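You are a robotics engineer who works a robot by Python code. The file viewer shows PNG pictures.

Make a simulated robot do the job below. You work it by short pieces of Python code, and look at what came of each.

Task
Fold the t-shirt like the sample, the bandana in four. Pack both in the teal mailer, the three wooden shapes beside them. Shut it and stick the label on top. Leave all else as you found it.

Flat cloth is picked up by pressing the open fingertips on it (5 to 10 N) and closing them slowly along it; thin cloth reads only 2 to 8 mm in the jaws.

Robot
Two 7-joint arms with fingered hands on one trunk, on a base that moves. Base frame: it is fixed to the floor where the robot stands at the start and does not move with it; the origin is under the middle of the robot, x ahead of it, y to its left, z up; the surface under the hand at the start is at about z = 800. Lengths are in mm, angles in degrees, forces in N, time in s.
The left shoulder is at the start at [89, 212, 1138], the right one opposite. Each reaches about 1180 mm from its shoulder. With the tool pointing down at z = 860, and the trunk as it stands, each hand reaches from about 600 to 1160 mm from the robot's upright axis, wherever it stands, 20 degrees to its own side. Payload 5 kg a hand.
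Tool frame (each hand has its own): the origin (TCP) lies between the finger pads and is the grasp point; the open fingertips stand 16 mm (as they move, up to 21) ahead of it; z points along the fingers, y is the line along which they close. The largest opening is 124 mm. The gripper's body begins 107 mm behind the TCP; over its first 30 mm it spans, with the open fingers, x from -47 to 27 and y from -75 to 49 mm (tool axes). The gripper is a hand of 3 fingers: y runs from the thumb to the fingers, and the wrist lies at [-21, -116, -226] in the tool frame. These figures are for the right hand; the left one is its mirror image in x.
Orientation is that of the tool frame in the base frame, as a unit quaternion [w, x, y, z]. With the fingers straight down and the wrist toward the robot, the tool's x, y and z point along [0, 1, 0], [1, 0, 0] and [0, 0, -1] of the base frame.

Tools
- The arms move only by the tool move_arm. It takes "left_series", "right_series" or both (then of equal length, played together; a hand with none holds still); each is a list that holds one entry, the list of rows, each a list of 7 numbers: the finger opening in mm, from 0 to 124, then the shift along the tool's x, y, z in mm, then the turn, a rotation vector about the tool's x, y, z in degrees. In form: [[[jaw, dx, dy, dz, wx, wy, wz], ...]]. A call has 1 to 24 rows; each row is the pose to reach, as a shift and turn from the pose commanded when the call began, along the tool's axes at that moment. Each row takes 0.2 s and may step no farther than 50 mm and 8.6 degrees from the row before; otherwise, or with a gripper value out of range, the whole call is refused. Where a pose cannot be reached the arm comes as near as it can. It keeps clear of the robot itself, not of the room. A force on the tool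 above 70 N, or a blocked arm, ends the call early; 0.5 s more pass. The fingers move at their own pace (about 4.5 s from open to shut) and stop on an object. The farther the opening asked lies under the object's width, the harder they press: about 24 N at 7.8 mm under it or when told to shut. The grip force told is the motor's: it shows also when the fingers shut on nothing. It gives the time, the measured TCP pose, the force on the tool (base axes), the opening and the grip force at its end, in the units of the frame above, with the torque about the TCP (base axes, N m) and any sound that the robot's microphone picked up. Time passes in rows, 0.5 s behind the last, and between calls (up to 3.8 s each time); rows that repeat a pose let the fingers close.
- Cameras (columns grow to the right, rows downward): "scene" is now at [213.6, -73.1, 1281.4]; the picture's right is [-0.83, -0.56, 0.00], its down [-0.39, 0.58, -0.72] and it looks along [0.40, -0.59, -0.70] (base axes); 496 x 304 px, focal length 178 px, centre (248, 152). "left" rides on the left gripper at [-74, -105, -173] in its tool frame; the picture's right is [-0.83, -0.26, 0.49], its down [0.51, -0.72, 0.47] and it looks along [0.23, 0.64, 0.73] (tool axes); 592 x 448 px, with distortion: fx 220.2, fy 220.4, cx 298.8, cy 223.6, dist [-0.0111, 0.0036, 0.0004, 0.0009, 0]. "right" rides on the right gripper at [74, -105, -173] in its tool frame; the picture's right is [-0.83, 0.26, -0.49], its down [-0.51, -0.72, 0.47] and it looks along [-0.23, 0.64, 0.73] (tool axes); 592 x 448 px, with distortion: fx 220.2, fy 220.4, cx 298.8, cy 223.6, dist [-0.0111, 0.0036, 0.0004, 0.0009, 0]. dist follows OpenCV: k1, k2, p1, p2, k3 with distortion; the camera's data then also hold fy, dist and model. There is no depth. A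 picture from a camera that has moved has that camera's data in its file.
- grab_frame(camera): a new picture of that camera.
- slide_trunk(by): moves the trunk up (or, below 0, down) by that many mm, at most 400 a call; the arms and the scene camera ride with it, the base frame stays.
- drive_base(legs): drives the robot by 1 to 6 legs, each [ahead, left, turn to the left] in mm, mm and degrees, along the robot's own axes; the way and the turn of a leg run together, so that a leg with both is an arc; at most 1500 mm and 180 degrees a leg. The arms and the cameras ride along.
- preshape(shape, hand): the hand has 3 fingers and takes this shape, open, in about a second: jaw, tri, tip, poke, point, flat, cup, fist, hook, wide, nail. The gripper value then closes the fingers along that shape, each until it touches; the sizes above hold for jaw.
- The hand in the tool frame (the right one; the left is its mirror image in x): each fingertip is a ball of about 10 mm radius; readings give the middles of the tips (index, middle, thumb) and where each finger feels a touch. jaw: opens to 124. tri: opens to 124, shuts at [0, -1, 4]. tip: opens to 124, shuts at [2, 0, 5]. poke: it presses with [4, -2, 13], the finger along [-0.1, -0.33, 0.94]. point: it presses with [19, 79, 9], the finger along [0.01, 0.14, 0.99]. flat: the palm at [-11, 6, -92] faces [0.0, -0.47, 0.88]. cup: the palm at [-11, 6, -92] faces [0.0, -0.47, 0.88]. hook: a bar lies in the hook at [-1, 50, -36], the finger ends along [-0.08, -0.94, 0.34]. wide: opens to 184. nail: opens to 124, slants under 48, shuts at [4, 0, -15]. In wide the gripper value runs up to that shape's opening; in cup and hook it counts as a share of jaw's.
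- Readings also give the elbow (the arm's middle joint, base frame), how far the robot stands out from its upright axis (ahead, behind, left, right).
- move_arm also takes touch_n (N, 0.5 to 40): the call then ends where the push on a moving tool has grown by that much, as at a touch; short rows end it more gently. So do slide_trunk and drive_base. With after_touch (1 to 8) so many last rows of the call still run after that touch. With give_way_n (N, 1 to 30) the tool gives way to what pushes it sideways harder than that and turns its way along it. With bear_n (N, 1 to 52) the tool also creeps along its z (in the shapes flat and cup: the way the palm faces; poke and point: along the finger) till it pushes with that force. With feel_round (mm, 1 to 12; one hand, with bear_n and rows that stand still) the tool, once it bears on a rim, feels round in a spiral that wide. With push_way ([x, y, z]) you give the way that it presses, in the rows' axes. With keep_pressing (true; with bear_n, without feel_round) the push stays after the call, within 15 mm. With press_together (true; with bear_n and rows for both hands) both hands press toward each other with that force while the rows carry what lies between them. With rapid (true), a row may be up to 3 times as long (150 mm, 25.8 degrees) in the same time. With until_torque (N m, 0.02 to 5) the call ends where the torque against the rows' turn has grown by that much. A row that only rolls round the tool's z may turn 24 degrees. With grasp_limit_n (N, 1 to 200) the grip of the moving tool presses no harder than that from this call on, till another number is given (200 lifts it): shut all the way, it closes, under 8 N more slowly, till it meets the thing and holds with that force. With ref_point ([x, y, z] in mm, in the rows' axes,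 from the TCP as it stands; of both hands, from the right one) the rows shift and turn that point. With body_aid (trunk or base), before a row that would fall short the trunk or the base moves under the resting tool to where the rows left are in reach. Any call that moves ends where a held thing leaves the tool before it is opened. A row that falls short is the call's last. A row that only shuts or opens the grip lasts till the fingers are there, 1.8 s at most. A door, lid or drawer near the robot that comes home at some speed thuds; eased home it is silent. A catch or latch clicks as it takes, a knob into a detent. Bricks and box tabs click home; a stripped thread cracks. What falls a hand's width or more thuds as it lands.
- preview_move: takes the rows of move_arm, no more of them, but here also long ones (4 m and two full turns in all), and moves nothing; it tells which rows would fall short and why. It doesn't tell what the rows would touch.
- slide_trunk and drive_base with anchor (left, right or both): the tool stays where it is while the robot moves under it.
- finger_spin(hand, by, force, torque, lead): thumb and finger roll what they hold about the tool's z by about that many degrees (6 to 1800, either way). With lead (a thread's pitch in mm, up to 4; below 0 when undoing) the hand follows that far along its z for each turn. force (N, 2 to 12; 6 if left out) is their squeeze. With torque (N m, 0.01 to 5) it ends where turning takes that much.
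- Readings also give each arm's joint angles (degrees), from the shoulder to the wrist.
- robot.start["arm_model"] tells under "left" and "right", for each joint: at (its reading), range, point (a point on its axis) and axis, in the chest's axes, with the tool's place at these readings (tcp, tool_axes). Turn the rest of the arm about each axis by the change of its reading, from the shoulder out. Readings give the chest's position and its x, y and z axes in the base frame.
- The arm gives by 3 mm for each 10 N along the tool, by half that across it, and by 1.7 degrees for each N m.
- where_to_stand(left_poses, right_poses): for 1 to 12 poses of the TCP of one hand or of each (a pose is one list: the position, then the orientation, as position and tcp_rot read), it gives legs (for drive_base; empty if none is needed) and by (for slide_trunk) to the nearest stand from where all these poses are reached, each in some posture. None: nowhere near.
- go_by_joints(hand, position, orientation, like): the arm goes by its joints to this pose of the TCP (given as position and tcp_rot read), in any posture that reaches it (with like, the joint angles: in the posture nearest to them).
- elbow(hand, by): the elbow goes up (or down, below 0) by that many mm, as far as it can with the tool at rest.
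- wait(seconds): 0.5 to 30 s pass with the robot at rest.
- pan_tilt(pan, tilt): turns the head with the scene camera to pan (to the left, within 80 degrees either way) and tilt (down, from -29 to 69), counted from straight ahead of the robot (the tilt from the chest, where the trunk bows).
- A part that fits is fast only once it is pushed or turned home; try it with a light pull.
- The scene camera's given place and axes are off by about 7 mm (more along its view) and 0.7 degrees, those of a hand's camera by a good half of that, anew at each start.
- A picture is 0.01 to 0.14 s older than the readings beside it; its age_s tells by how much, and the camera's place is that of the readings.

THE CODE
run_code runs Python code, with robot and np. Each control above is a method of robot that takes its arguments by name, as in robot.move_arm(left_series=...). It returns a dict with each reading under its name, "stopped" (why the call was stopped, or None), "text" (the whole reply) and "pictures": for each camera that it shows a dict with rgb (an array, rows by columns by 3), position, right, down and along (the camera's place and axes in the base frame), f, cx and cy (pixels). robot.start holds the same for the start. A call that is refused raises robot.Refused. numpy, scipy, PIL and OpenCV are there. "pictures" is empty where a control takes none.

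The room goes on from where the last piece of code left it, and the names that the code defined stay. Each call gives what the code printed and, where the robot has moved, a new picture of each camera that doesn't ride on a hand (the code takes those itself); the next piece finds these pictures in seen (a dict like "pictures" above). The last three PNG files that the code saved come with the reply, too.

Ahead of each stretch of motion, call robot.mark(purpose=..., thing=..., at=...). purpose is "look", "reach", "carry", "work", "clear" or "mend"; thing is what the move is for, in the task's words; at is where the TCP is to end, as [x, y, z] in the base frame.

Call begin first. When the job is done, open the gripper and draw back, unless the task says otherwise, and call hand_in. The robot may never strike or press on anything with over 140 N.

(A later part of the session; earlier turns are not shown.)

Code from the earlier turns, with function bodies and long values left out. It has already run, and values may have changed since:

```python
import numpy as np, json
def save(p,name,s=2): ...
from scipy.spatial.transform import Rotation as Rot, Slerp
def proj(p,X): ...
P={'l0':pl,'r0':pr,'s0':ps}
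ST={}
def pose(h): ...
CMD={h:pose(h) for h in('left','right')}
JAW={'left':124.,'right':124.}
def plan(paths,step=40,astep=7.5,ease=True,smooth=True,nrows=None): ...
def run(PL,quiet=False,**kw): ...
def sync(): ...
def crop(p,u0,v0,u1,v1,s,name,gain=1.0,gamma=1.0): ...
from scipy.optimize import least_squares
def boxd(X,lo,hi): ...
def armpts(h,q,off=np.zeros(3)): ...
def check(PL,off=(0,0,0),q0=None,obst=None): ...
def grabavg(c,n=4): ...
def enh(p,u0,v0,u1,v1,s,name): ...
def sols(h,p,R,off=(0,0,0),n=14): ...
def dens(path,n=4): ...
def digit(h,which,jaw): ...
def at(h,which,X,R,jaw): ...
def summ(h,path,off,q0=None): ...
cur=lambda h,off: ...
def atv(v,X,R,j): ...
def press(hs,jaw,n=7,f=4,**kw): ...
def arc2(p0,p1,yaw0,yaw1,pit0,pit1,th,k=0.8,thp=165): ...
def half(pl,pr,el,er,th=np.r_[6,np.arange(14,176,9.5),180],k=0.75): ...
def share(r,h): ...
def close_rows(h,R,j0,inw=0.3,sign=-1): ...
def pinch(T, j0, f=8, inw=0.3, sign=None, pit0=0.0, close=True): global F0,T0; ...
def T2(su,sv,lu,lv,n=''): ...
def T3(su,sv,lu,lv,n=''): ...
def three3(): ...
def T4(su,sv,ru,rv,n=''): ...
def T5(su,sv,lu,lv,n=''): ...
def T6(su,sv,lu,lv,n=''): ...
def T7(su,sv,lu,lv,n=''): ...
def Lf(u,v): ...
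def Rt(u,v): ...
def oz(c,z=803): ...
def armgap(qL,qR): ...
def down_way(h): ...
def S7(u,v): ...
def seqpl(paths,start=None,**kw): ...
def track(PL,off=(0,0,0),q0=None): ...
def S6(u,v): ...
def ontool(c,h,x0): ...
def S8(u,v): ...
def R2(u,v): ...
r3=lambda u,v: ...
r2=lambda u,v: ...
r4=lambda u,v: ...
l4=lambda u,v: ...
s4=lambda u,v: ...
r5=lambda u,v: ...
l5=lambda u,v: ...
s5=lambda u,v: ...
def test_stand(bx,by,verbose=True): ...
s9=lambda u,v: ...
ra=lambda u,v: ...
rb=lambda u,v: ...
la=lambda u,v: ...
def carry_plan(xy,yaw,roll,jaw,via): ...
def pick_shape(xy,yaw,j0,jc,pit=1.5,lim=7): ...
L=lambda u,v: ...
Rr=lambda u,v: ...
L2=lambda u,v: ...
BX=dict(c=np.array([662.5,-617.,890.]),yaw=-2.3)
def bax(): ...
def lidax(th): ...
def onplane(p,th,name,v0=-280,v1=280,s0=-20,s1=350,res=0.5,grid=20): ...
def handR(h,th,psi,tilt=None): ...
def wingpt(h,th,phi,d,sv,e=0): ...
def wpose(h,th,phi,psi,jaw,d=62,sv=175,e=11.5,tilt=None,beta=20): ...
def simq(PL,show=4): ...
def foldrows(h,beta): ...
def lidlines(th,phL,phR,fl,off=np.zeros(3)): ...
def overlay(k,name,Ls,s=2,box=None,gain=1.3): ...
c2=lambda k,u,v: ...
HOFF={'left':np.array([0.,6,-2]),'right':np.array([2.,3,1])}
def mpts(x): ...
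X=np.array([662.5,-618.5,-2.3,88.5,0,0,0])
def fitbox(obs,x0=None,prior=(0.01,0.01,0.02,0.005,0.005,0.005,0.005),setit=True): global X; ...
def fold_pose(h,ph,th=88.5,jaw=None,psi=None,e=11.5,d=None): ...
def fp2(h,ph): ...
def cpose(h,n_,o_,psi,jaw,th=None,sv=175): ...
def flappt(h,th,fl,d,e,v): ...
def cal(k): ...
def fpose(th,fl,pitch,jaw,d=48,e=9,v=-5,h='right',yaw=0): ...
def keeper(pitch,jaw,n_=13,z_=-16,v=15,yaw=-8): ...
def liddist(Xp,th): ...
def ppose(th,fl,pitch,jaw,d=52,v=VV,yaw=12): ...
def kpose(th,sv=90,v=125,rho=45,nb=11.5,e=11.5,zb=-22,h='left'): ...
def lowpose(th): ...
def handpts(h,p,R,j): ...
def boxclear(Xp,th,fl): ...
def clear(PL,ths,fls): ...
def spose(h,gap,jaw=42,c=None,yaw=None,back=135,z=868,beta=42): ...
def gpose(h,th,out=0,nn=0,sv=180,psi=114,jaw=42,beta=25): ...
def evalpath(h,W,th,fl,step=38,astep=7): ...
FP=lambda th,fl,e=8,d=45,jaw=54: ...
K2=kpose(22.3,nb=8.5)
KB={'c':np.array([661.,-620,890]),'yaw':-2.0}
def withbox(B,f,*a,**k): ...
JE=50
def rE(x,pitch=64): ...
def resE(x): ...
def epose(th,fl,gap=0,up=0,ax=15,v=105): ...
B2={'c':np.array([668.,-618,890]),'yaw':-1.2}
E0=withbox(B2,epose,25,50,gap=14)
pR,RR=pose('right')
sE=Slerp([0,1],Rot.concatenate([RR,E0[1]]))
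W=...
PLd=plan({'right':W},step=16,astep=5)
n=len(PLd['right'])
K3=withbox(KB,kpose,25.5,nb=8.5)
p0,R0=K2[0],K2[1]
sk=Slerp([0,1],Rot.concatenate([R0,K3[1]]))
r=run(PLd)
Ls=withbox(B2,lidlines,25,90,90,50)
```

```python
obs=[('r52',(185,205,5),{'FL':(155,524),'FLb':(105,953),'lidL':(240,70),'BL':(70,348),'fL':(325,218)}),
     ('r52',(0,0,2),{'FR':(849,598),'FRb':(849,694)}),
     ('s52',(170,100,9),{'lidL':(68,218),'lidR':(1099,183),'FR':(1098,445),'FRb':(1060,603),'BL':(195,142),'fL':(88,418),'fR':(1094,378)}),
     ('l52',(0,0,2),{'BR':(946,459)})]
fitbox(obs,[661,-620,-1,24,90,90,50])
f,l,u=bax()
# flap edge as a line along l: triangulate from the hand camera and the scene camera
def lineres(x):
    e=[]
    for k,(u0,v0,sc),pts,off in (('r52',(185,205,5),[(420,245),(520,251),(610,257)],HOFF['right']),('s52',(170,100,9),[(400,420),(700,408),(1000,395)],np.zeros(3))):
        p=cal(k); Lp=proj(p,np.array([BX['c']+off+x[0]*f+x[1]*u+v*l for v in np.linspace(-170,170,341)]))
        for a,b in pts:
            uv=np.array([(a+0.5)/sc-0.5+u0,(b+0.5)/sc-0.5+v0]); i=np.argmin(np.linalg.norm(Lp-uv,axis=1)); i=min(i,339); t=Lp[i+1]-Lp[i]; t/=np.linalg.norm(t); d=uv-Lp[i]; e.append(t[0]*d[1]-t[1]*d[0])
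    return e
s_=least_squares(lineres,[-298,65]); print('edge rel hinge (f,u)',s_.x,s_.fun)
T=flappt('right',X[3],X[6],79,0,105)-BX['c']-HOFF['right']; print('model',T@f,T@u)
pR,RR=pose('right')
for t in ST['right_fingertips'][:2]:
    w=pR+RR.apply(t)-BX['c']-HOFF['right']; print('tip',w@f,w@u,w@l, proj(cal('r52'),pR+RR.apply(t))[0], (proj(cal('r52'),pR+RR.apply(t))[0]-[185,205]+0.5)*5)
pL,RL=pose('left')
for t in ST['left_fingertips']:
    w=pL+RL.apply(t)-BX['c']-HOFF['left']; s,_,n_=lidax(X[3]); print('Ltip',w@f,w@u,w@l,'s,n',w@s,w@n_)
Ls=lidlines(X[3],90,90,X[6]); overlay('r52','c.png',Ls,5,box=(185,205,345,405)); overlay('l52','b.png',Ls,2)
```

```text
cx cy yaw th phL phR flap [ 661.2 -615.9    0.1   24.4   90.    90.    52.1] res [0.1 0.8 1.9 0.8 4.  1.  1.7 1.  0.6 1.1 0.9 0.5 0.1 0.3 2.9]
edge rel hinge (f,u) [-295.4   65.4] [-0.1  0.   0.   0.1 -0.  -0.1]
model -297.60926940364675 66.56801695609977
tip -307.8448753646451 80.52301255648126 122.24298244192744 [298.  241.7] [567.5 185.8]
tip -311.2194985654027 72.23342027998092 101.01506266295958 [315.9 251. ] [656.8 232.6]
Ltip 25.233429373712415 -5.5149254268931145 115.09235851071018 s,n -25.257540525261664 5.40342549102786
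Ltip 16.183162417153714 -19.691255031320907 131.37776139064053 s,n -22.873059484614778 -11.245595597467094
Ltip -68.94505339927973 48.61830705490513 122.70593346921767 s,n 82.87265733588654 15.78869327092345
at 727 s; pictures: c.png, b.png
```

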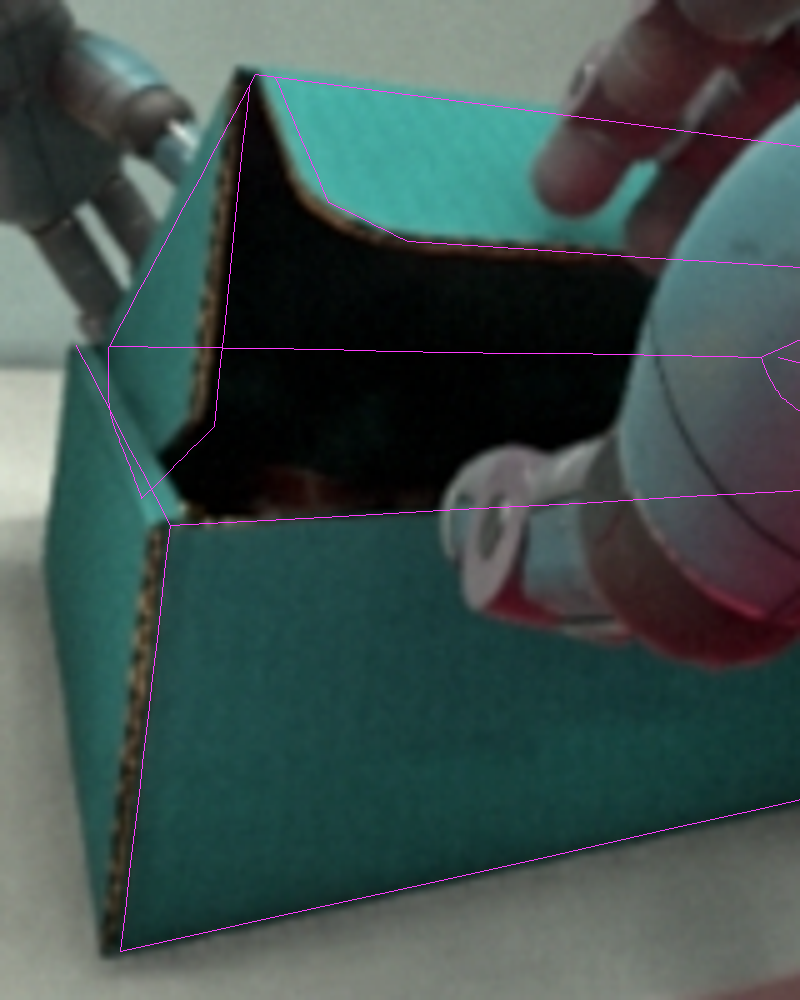

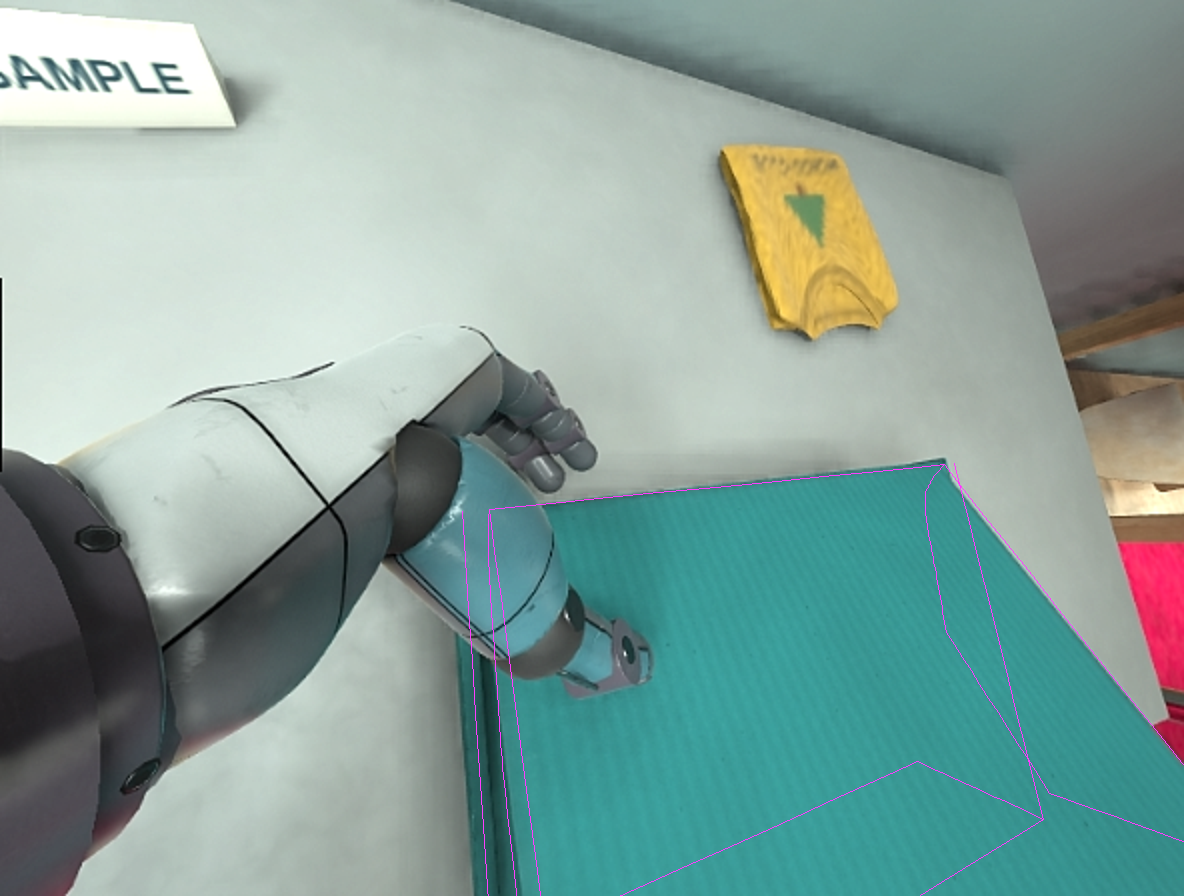

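```python
f,l,u=bax(); mid0=np.array([-309.5,76.4]); pc,Rc=CMD['right']
def tip2(th,fl,d=77):
    T=flappt('right',th,fl,d,0,0)-BX['c']-HOFF['right']; return np.array([T@f,T@u])
def eway(th,fl,extra=(0,0)):
    b=np.clip((fl-52)/50,0,1); m=tip2(th,fl)-tip2(24.4,52.1)+np.array([-305,70])+b*np.array([-2.0,1.0])+np.array(extra)
    d=m-mid0; return (pc+d[0]*f+d[1]*u,Rc,JE)
W=[eway(24.4,52.1,(-2.5,0.3))]+[eway(24.4,fl,(4*min(1,(fl-52)/15),0)) for fl in (58,66,74,82,90,98,103)]
PLe=plan({'right':W},step=8,astep=5); n=len(PLe['right']); print(n,[w[0] for w in W])
pl0,Rl0=CMD['left']
PLe['left']=[(pl0+np.array([-5.5,0,0])*min(1,(i+1)/2),Rl0,JAW['left']) for i in range(n)]
robot.mark(purpose='work',thing='teal mailer (fold the front flap in)',at=[float(x) for x in W[-1][0]])
r=run(PLe,touch_n=12)
P['s53']=grabavg('scene'); P['l53']=grabavg('left'); P['r53']=grabavg('right')
Ls=lidlines(24.4,90,90,102)
overlay('s53','a.png',Ls,9,box=(170,100,305,180))
overlay('l53','b.png',Ls,2)
overlay('r53','c.png',Ls,2)
```

```text
11 [array([ 335.1, -485.1,  939.2]), array([ 343. , -485.1,  932.2]), array([ 351.4, -485.1,  923.9]), array([ 359. , -485. ,  916.5]), array([ 367.4, -485. ,  910.3]), array([ 376.5, -485. ,  905.4]), array([ 386.2, -485. ,  901.8]), array([ 392.6, -485. ,  900.3])]
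t 731.1 stopped: None
  right [393.0, -484.1, 899.0] F [-3.9, -0.6, 2.6] open 50.1 grip 0.0 J [50.7, 1.7, -56.6, 115.9, 107.5, 76.7, -97.5] elb [-32.0, -812.1, 685.9]
  left [635.6, -485.5, 909.8] F [2.7, -0.1, -0.1] open 89.3 grip 0.0 J [114.5, 36.4, -78.3, 63.8, 108.1, -67.1, 46.5] elb [208.1, -148.1, 1080.9]
  > left_touch: [-, [18.5, 48.4, 8.2], -]
  > right_touch: [[14.0, 35.2, 15.7], -, -]
  > left joints allow a turn about the tool's z of: [80.0, -70.0]
  > right joints allow a turn about the tool's z of: [100.0, -80.0]
  > stops so far: 1
at 731 s; pictures: scene, a.png, b.png, c.png
```

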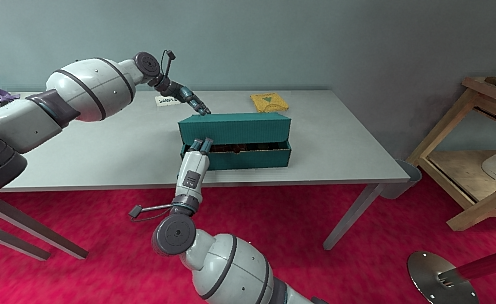

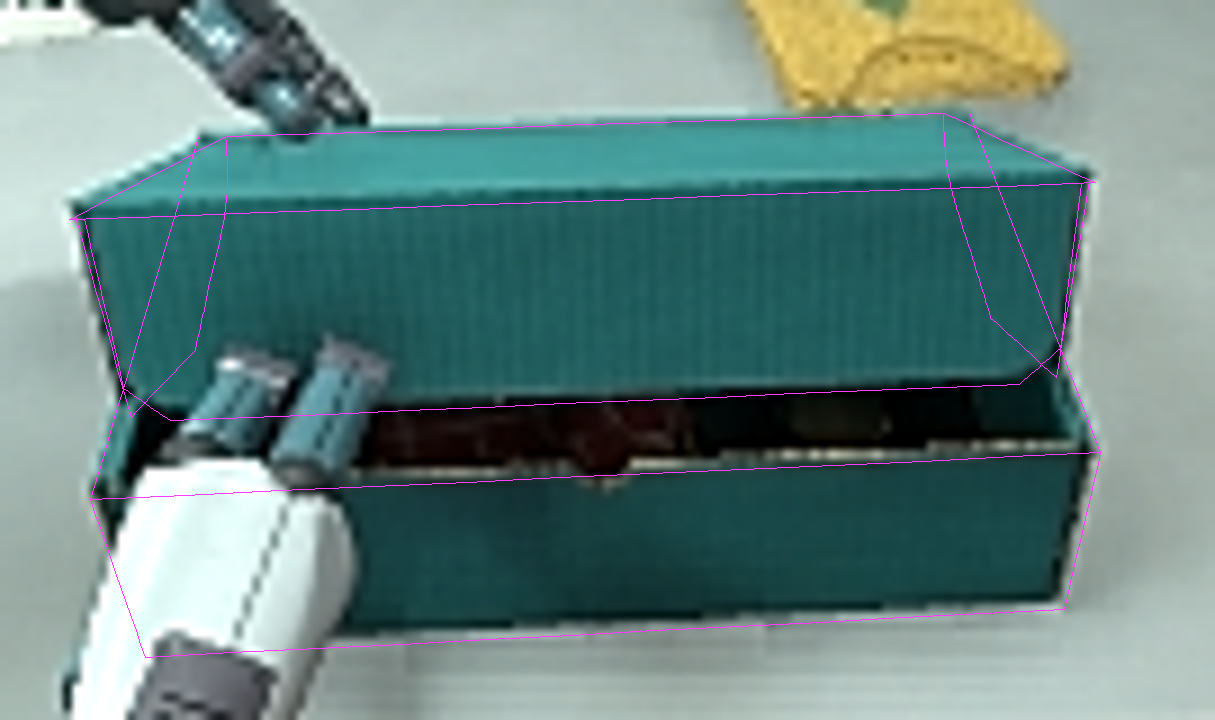

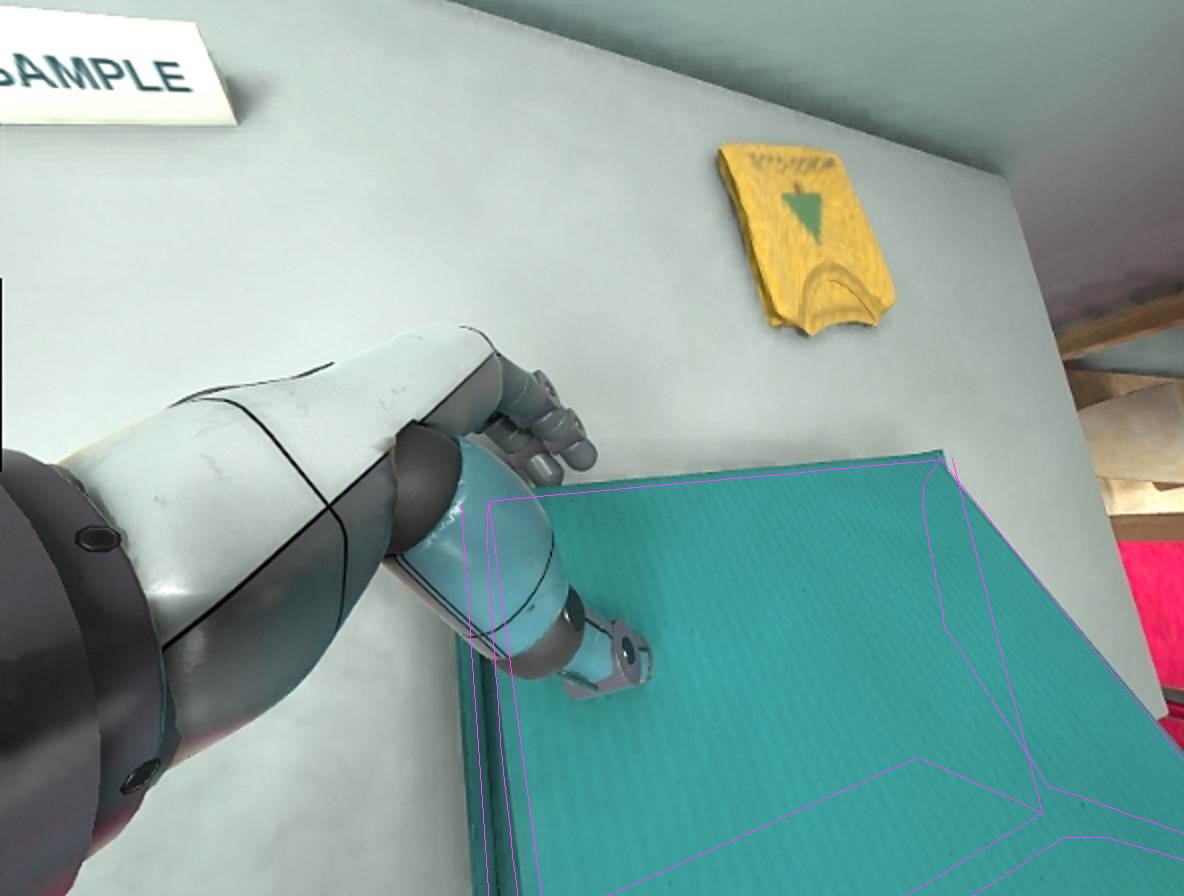

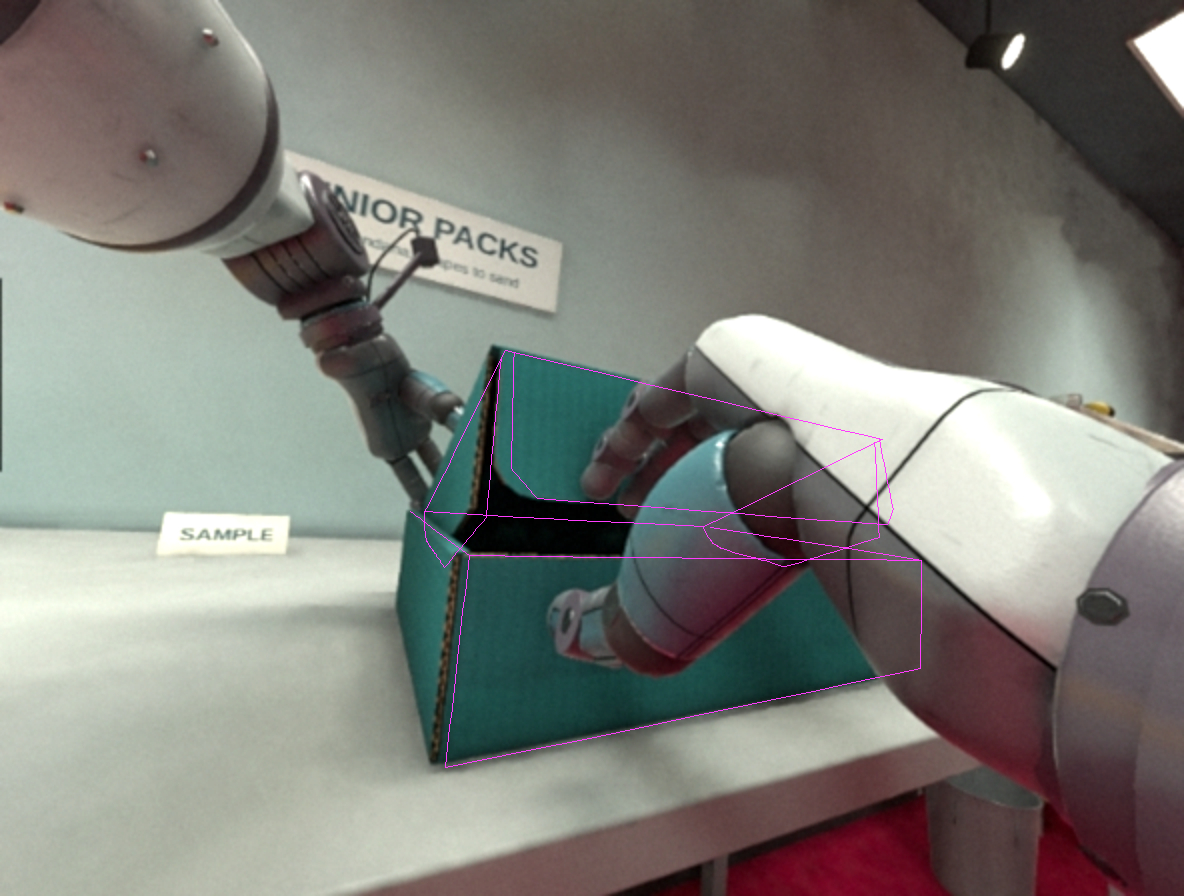

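```python
crop(cal('r53'),190,165,340,390,5,'a.png',gain=1.7,gamma=0.7)
crop(cal('s53'),170,100,305,180,9,'b.png',gain=1.3)
crop(cal('l53'),380,200,592,448,4,'c.png',gain=1.1)
print(ST['right_fingertips'],ST['left_fingertips'])
```

```text
[[9.4, 34.5, 5.3], [-14.5, 34.5, 5.4], [-0.1, -36.9, 2.6]] [[-7.8, 53.3, 4.1], [16.3, 55.3, 5.6], [0.2, -55.3, 4.1]]
at 731 s; pictures: a.png, b.png, c.png
```

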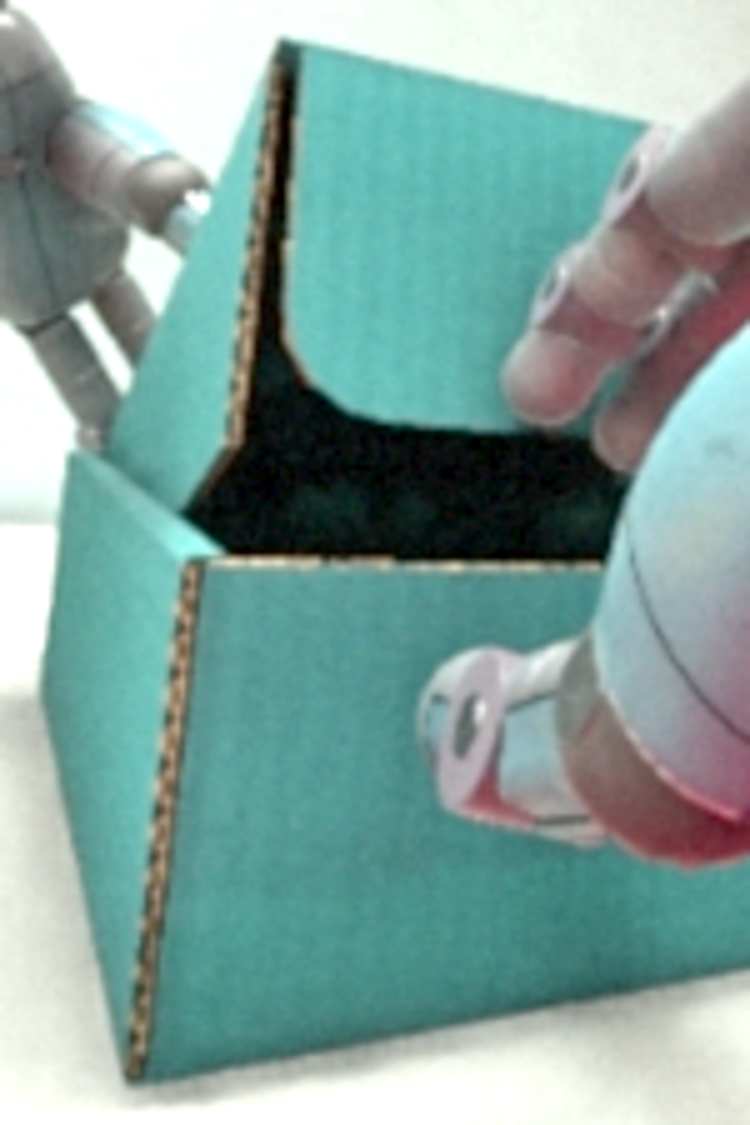

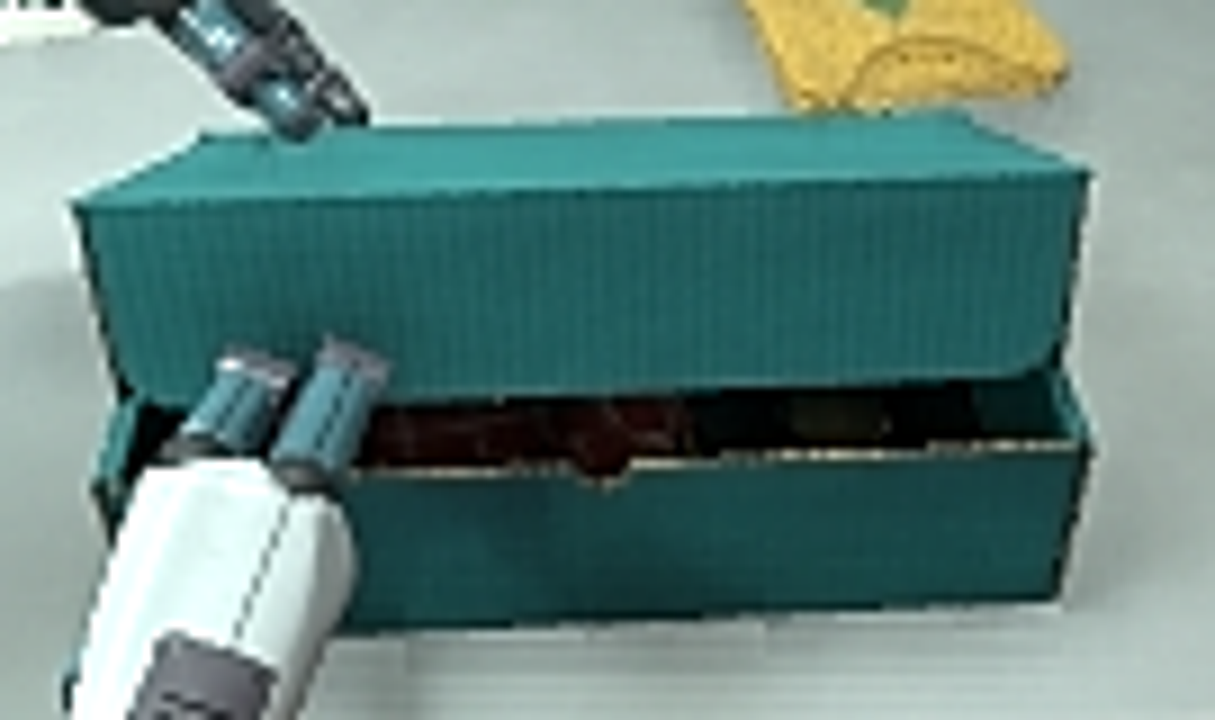

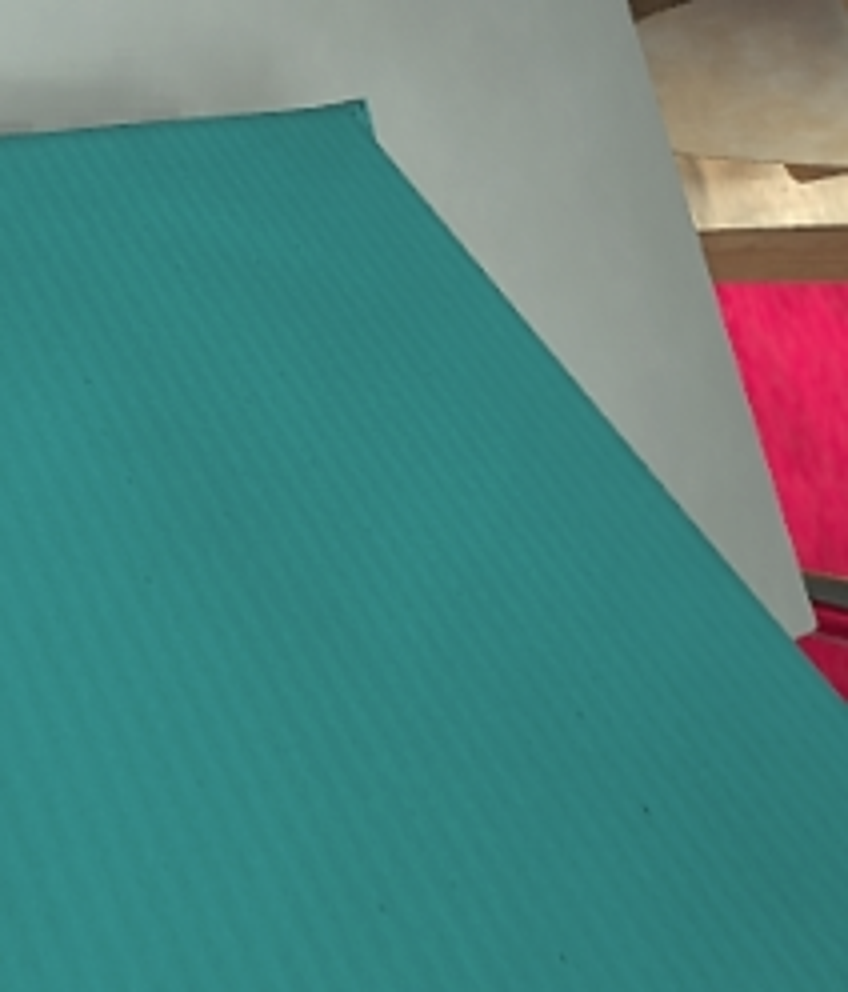

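```python
obs=[('r53',(190,165,5),{'FL':(188,562),'FLb':(127,1080),'lidL':(282,40),'BL':(72,452),'fL':(310,388)}),
     ('s53',(170,100,9),{'lidL':(72,206),'lidR':(1090,172),'FR':(1094,440),'FL':(93,484),'FRb':(1060,597),'BL':(200,135),'fL':(135,393),'fR':(1046,362)}),
     ('l53',(380,200,4),{'BR':(366,101)})]
fitbox(obs,[665,-616,0,24.4,90,90,101])
f,l,u=bax()
def edgefit(views,x0):
    def lineres(x):
        e=[]
        for k,(u0,v0,sc),pts in views:
            off={'r':HOFF['right'],'s':np.zeros(3),'l':HOFF['left']}[k[0]]
            p=cal(k); Lp=proj(p,np.array([BX['c']+off+x[0]*f+x[1]*u+v*l for v in np.linspace(-190,190,381)]))
            for a,b in pts:
                uv=np.array([(a+0.5)/sc-0.5+u0,(b+0.5)/sc-0.5+v0]); i=np.nanargmin(np.linalg.norm(Lp-uv,axis=1)); i=min(i,379); t=Lp[i+1]-Lp[i]; t/=np.linalg.norm(t); d=uv-Lp[i]; e.append(t[0]*d[1]-t[1]*d[0])
        return e
    s_=least_squares(lineres,x0); return s_.x,s_.fun
e1=edgefit([('r53',(190,165,5),[(400,427),(500,434),(580,440)]),('s53',(170,100,9),[(420,397),(700,386),(980,376)])],[-248,26]); print('flap edge',e1,np.hypot(*e1[0]))
e2=edgefit([('r53',(190,165,5),[(280,562),(450,566),(580,568)]),('s53',(170,100,9),[(420,472),(700,461),(1000,447)])],[-253,0]); print('rim',e2)
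e3=edgefit([('r53',(190,165,5),[(350,54),(500,88),(620,116)]),('s53',(170,100,9),[(300,200),(600,190),(900,179)])],[-228,103]); print('crease',e3,np.hypot(*e3[0]))
pR,RR=pose('right')
for t in ST['right_fingertips']:
    w=pR+RR.apply(t)-BX['c']-HOFF['right']; print('tip',round(w@f,1),round(w@u,1),round(w@l,1))
pL,RL=pose('left')
for t in ST['left_fingertips']:
    w=pL+RL.apply(t)-BX['c']-HOFF['left']; s,_,n_=lidax(X[3]); print('Ltip',np.array([w@f,w@u,w@l]),'s,n',np.array([w@s,w@n_]))
```

```text
cx cy yaw th phL phR flap [ 666.3 -615.1    0.    24.6   90.    90.   105.6] res [0.8 1.4 2.5 1.6 0.8 1.4 0.8 0.8 0.9 0.7 0.2 1.  1.4 2.1]
flap edge (array([-240. ,   24.9]), array([-0.1,  0. ,  0. ,  0.1,  0. , -0.1])) 241.33345007317965
rim (array([-251.3,   -2.3]), array([ 0.3, -0.1, -0.2,  0.1, -0.1, -0. ]))
crease (array([-229.8,  105.8]), array([-0.2,  0.1,  0.2, -0. , -0. ,  0.1])) 252.99750169355107
tip -254.9 37.1 121.6
tip -258.6 27.3 100.1
tip -288.1 -22.7 144.2
Ltip [ 15.5  -4.6 114.3] s,n [-16.    2.3]
Ltip [  7.8 -21.  130.4] s,n [-15.8 -15.8]
Ltip [-79.   48.9 121.7] s,n [92.2 11.6]
at 731 s; pictures: none, as the robot has not moved
```

```python
def kmove(th,th0=24.6,base=None):
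    A=kpose(th0,sv=92,nb=6.5); B=kpose(th,sv=92,nb=6.5); p,R=base
    dR=B[1]*A[1].inv()
    return (B[0]+dR.apply(p-A[0]),dR*R,J0+(B[2]-A[2]))
J0=JAW['left']; LB=CMD['left']; RB=CMD['right']
I0=np.array([-254.9,37.1])
def plane_e(th,fl,pt):
    t=np.radians(th); a=np.radians(fl); s2=np.array([-np.cos(t),np.sin(t)]); n2=np.array([np.sin(t),np.cos(t)]); m=np.cos(a)*n2+np.sin(a)*s2
    return (pt-250*s2)@m,m
e0,_=plane_e(24.6,105.6,I0); print('e0',e0)
rowsL=[];rowsR=[]
for thc,tha,du,ex in((23.2,23.6,-4,0.3),(21.4,22.2,-9,0.7),(19.6,20.7,-12,1.3),(17.8,19.2,-13,2.0),(16.0,17.7,-13,2.5),(14.6,16.5,-13,2.5),(13.8,15.8,-13,2.0)):
    pt=I0+[0,du]; e,m=plane_e(tha,105.6,pt); df=(e0-e)/m[0]+ex
    rowsR.append((RB[0]+df*f+du*u,RB[1],JE)); rowsL.append(kmove(thc,base=LB)); print(thc,round(df,1),rowsL[-1][0],round(rowsL[-1][2],1))
PLf={'left':rowsL,'right':rowsR}
robot.mark(purpose='work',thing='teal mailer (tuck the flap in and lower the lid)',at=[float(x) for x in rowsL[-1][0]])
r=run(PLf,touch_n=20)
P['s54']=grabavg('scene'); P['l54']=grabavg('left'); P['r54']=grabavg('right')
Ls=lidlines(16,90,90,104)
overlay('s54','a.png',Ls,9,box=(170,100,305,180))
overlay('l54','b.png',Ls,2)
crop(cal('r54'),190,165,340,390,5,'c.png',gain=1.7,gamma=0.7)
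```

```text
e0 16.774834971278615
23.2 -0.2 [ 630.3 -486.4  906.9] 88.5
21.4 -0.4 [ 629.4 -486.4  905.6] 88.0
19.6 -0.1 [ 628.6 -486.4  904.3] 87.6
17.8 0.3 [ 627.8 -486.4  903. ] 87.1
16.0 0.5 [ 627.  -486.4  901.7] 86.7
14.6 0.2 [ 626.4 -486.4  900.7] 86.3
13.8 -0.6 [ 626.1 -486.4  900.1] 86.1
t 733.0 stopped: None
  left [630.7, -484.3, 906.2] F [3.6, 2.0, 6.8] open 84.0 grip 0.9 J [112.5, 40.1, -77.1, 70.9, 104.5, -59.4, 45.6] elb [188.0, -122.1, 1071.1]
  right [392.4, -483.8, 884.5] F [-5.2, -0.1, 0.0] open 49.3 grip 0.0 J [49.9, 2.2, -56.8, 114.9, 106.9, 76.2, -95.9] elb [-38.1, -816.1, 684.0]
  > left_touch: [-, [15.8, 47.1, 7.0], [3.9, -59.1, 15.6]]
  > right_touch: [[12.8, 35.3, 16.7], -, -]
  > left joints allow a turn about the tool's z of: [90.0, -100.0]
  > right joints allow a turn about the tool's z of: [100.0, -90.0]
  > stops so far: 1
at 733 s; pictures: scene, a.png, b.png, c.png
```

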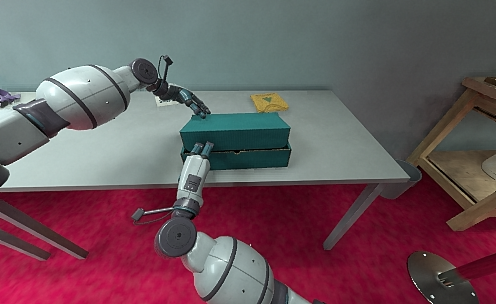

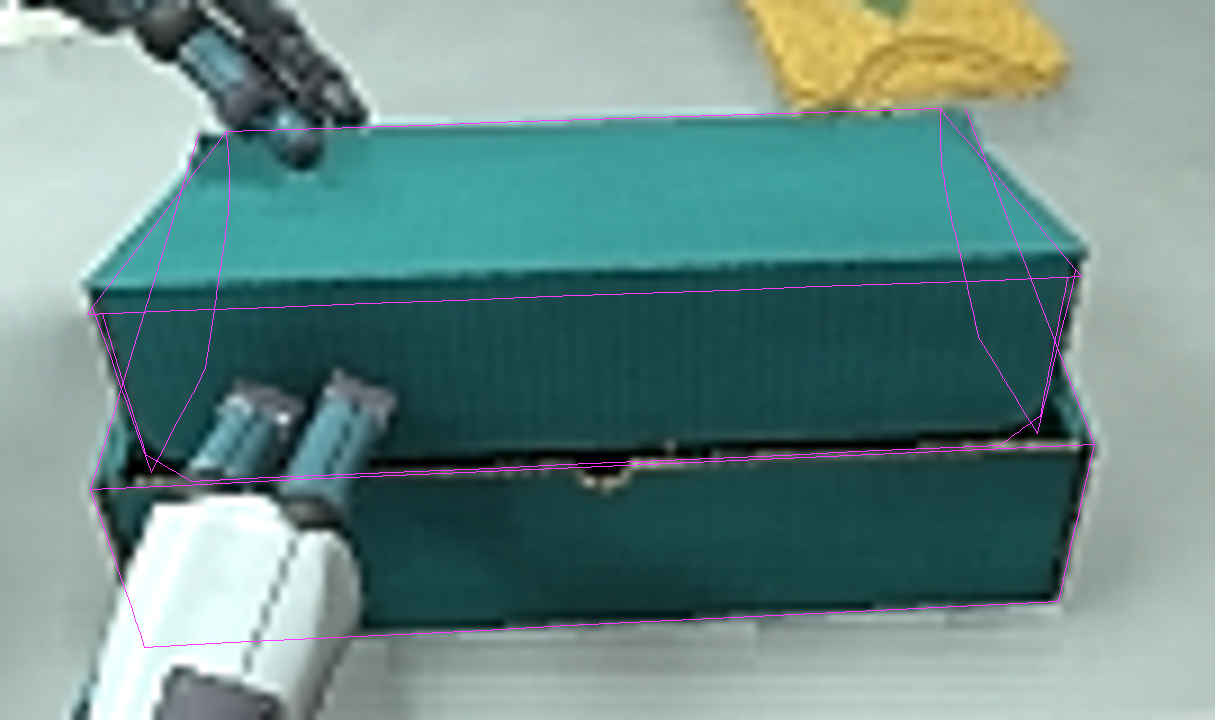

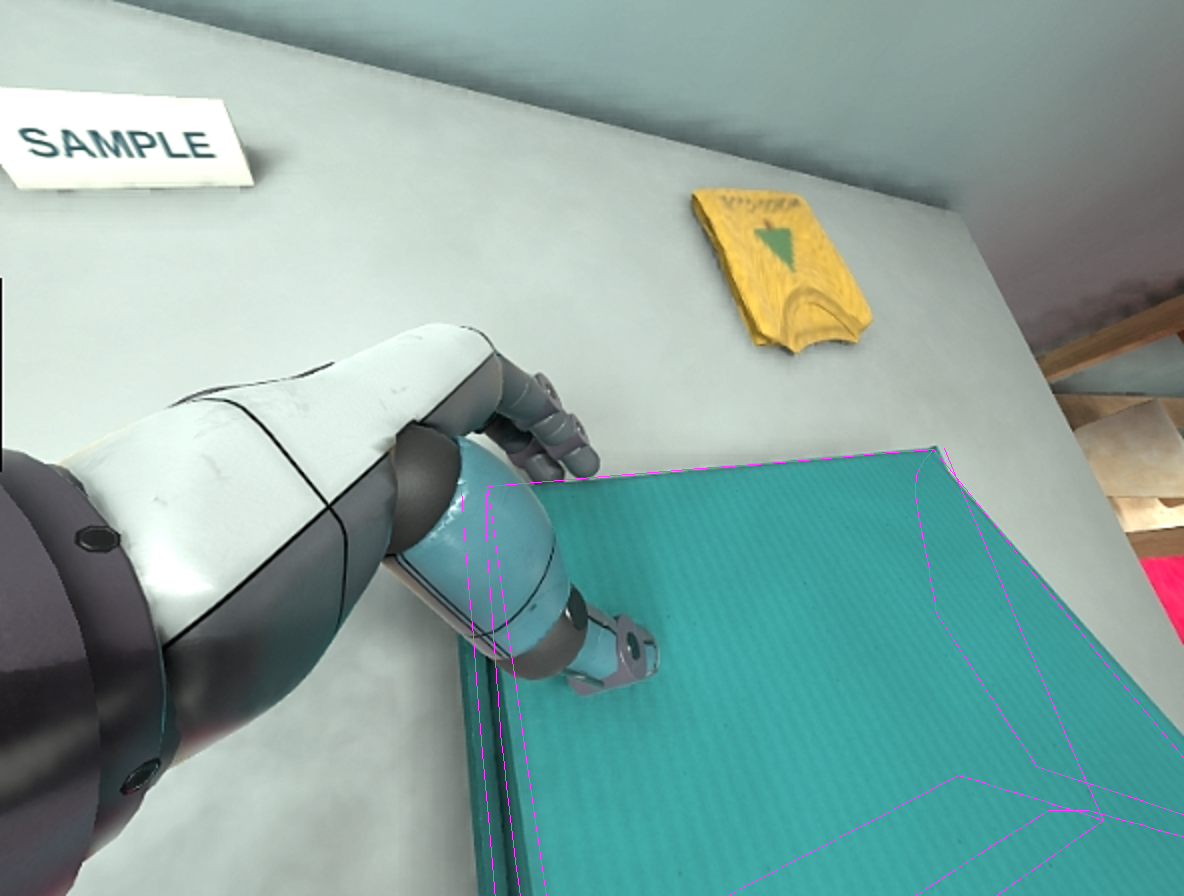

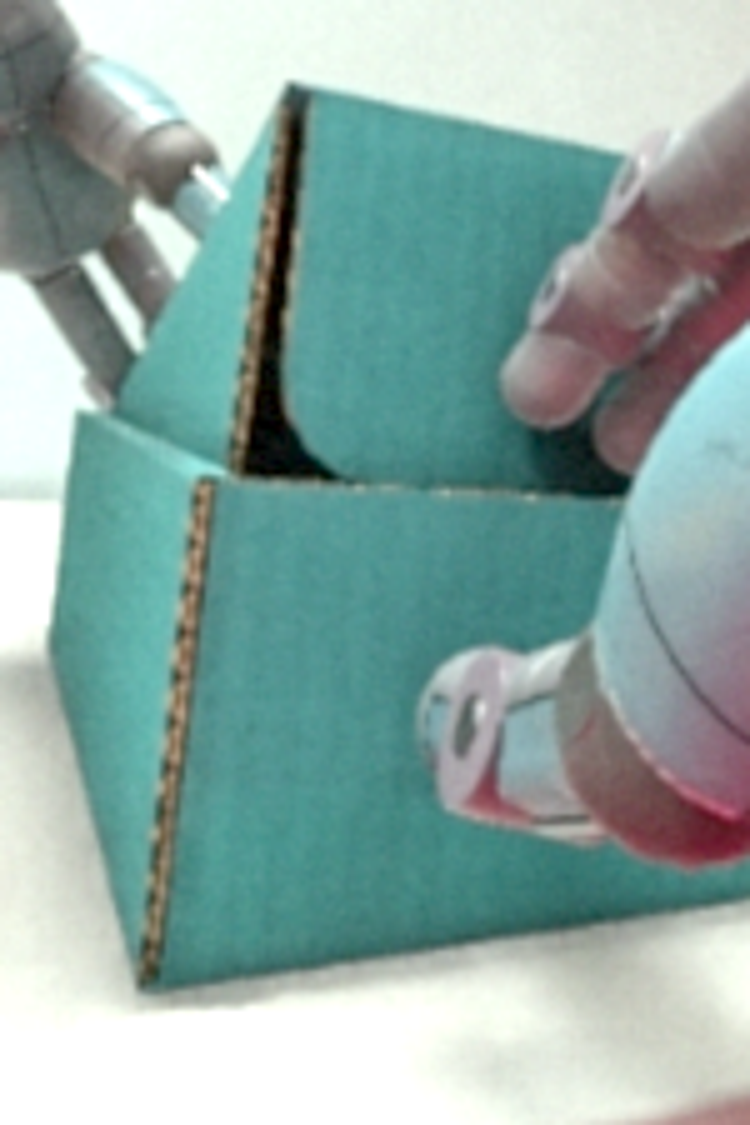

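```python
RB2=CMD['right']; rowsL=[];rowsR=[]
for thc,df in((12.2,0),(10.6,-0.3),(9.2,-0.8),(8.4,-1.5),(8.0,-5),(7.6,-10),(7.2,-18),(7.0,-26)):
    rowsR.append((RB2[0]+df*f+max(0,-df-5)*0.3*u,RB2[1],JE)); rowsL.append(kmove(thc,base=LB))
r=run({'left':rowsL,'right':rowsR},touch_n=20)
P['s55']=grabavg('scene'); P['l55']=grabavg('left'); P['r55']=grabavg('right')
Ls=lidlines(10,90,90,97)
overlay('s55','a.png',Ls,9,box=(170,100,305,180))
overlay('l55','b.png',Ls,2)
crop(cal('r55'),190,165,340,390,5,'c.png',gain=1.7,gamma=0.7)
```

```text
t 735.4 stopped: None
  left [628.5, -485.6, 899.1] F [1.8, 0.5, 4.1] open 81.5 grip 0.7 J [111.9, 42.6, -78.4, 76.0, 101.4, -52.5, 46.0] elb [175.2, -104.9, 1067.1]
  right [367.8, -484.0, 891.6] F [0.4, -1.0, 1.4] open 51.5 grip 0.0 J [48.8, 2.3, -58.5, 117.8, 105.7, 78.0, -97.7] elb [-48.0, -815.9, 678.9]
  > left_touch: [-, [16.9, 45.3, 5.6], [5.9, -58.1, 14.6]]
  > left joints allow a turn about the tool's z of: [100.0, -110.0]
  > right joints allow a turn about the tool's z of: [100.0, -90.0]
  > stops so far: 1
at 735 s; pictures: scene, a.png, b.png, c.png
```

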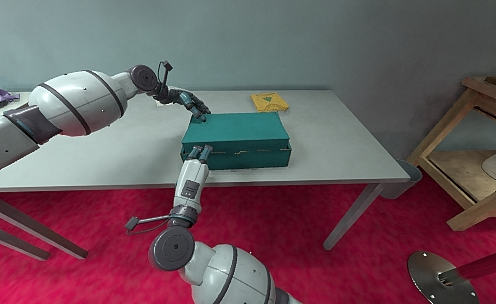

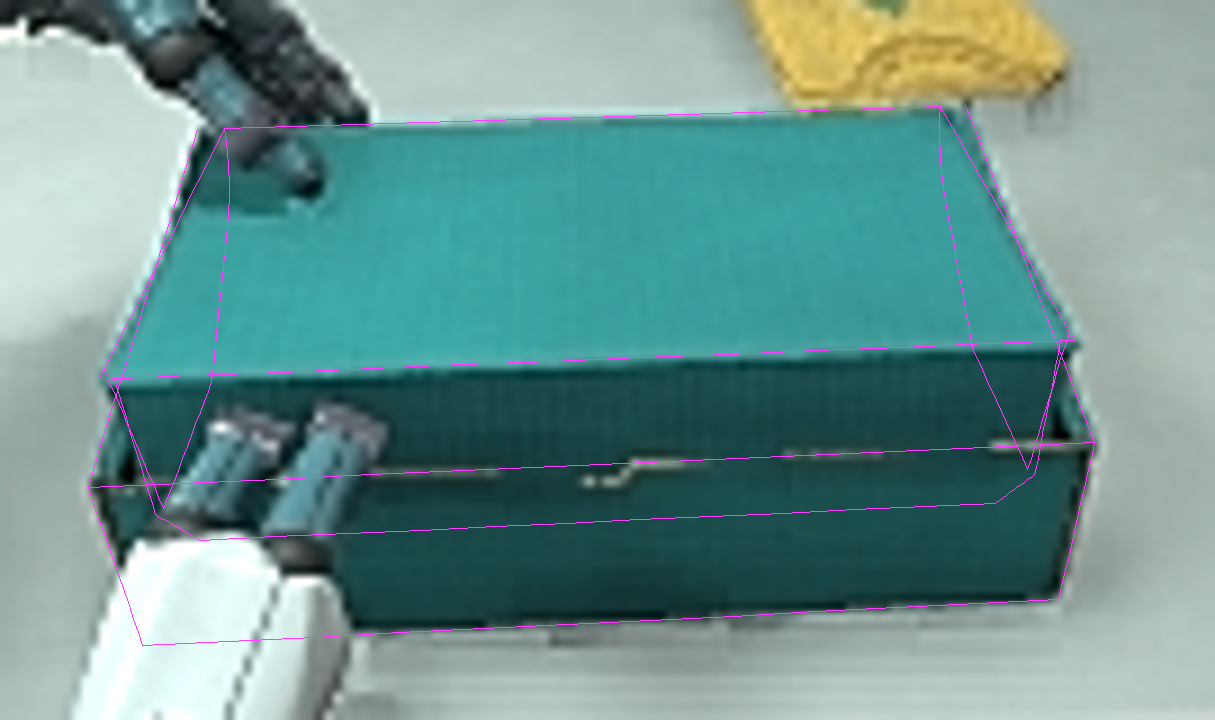

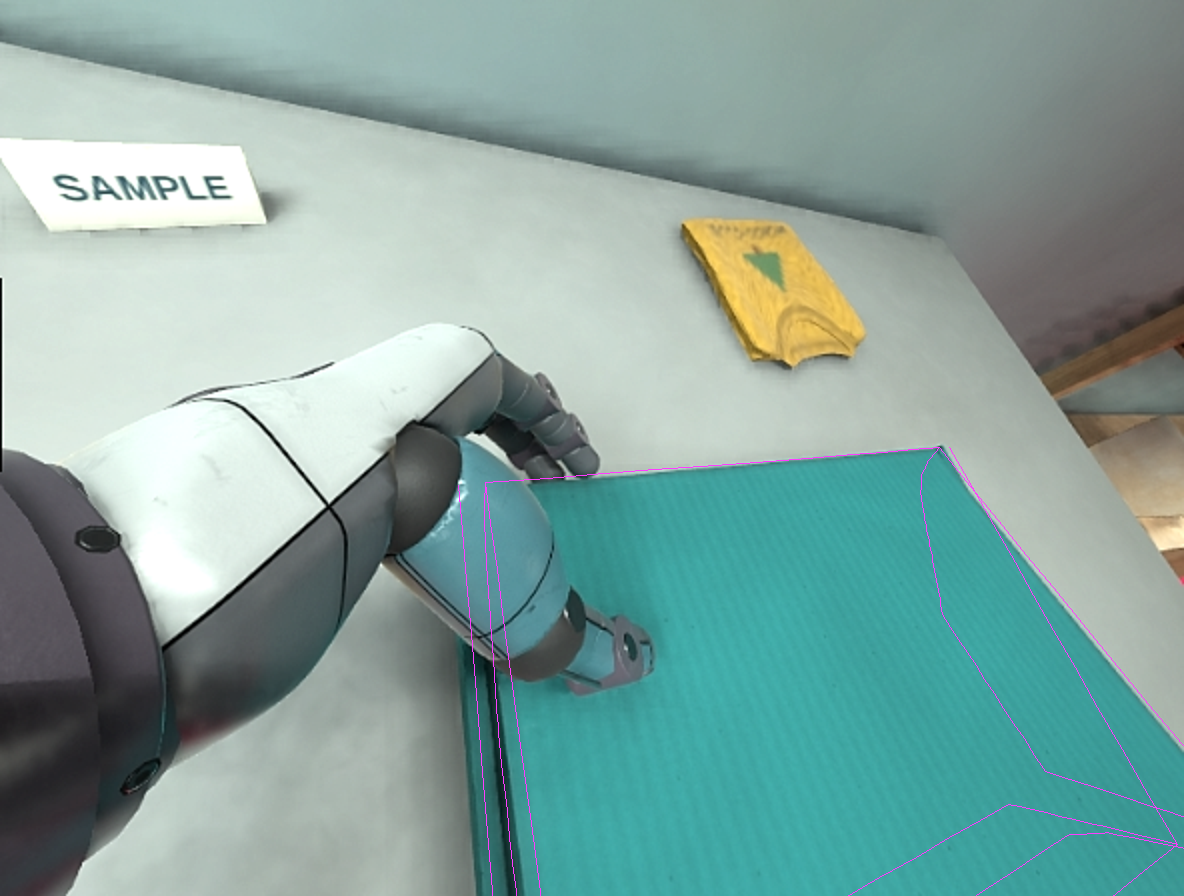

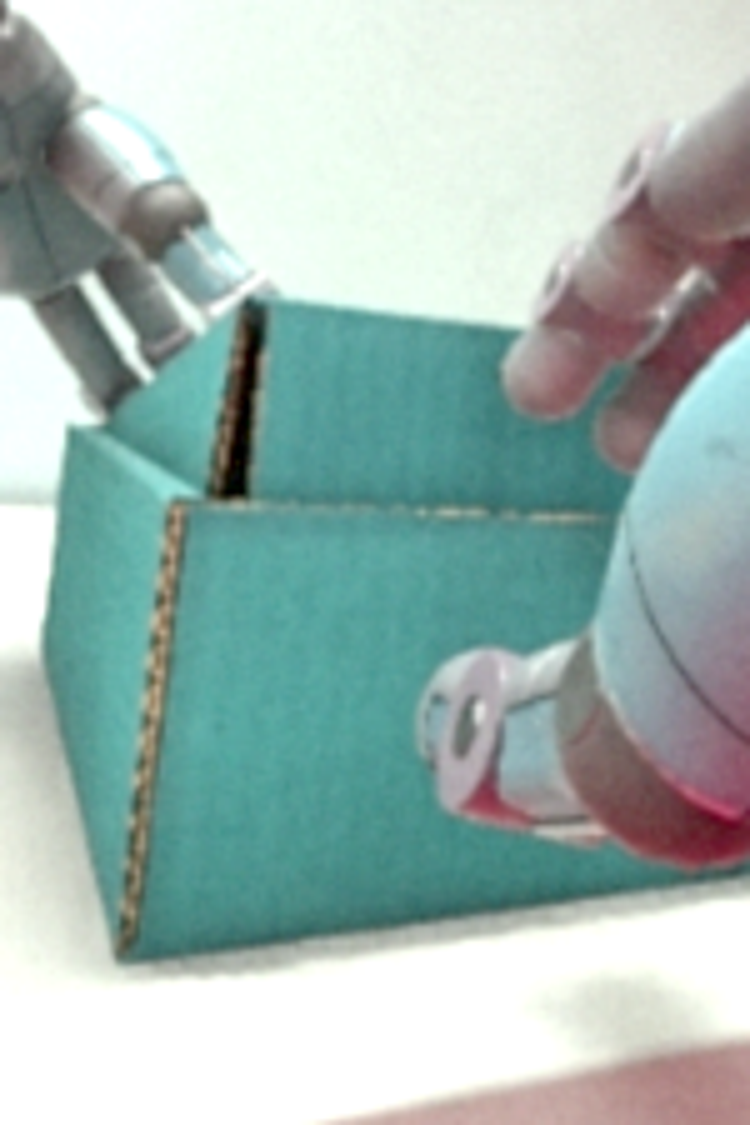

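```python
pl0,Rl0=CMD['left']
rows=[(pl0+np.array([min(2.0,0.5*(i+1)),0,-3.0*(i+1)]),Rl0,JAW['left']) for i in range(8)]
print(withbox(BX,lambda:None)); clear({'left':rows[-1:]},0,90)
robot.mark(purpose='work',thing='teal mailer (press the lid home)',at=[float(x) for x in rows[-1][0]])
r=run({'left':rows},touch_n=11)
P['s56']=grabavg('scene'); P['l56']=grabavg('left'); P['r56']=grabavg('right')
Ls=lidlines(0,90,90,90)
overlay('s56','a.png',Ls,9,box=(170,100,305,180))
save(cal('l56'),'b.png')
crop(cal('r56'),190,205,340,390,5,'c.png',gain=1.7,gamma=0.7)
```

```text
None
left box [-10] table 31 ikerr 0.0 margin 60 maxstep 2 q [110.1  42.4 -78.7  75.6 101.3 -51.2  44.4]
t 737.4 stopped: None
  left [630.2, -485.2, 877.3] F [0.3, 1.7, 7.4] open 83.2 grip 0.5 J [110.2, 42.1, -78.0, 74.9, 101.2, -51.7, 44.6] elb [176.0, -109.0, 1056.0]
  > left_touch: [-, [17.2, 44.6, 7.5], [4.1, -61.4, 14.4]]
  > left joints allow a turn about the tool's z of: [90.0, -110.0]
  > stops so far: 1
at 737 s; pictures: scene, a.png, b.png, c.png
```

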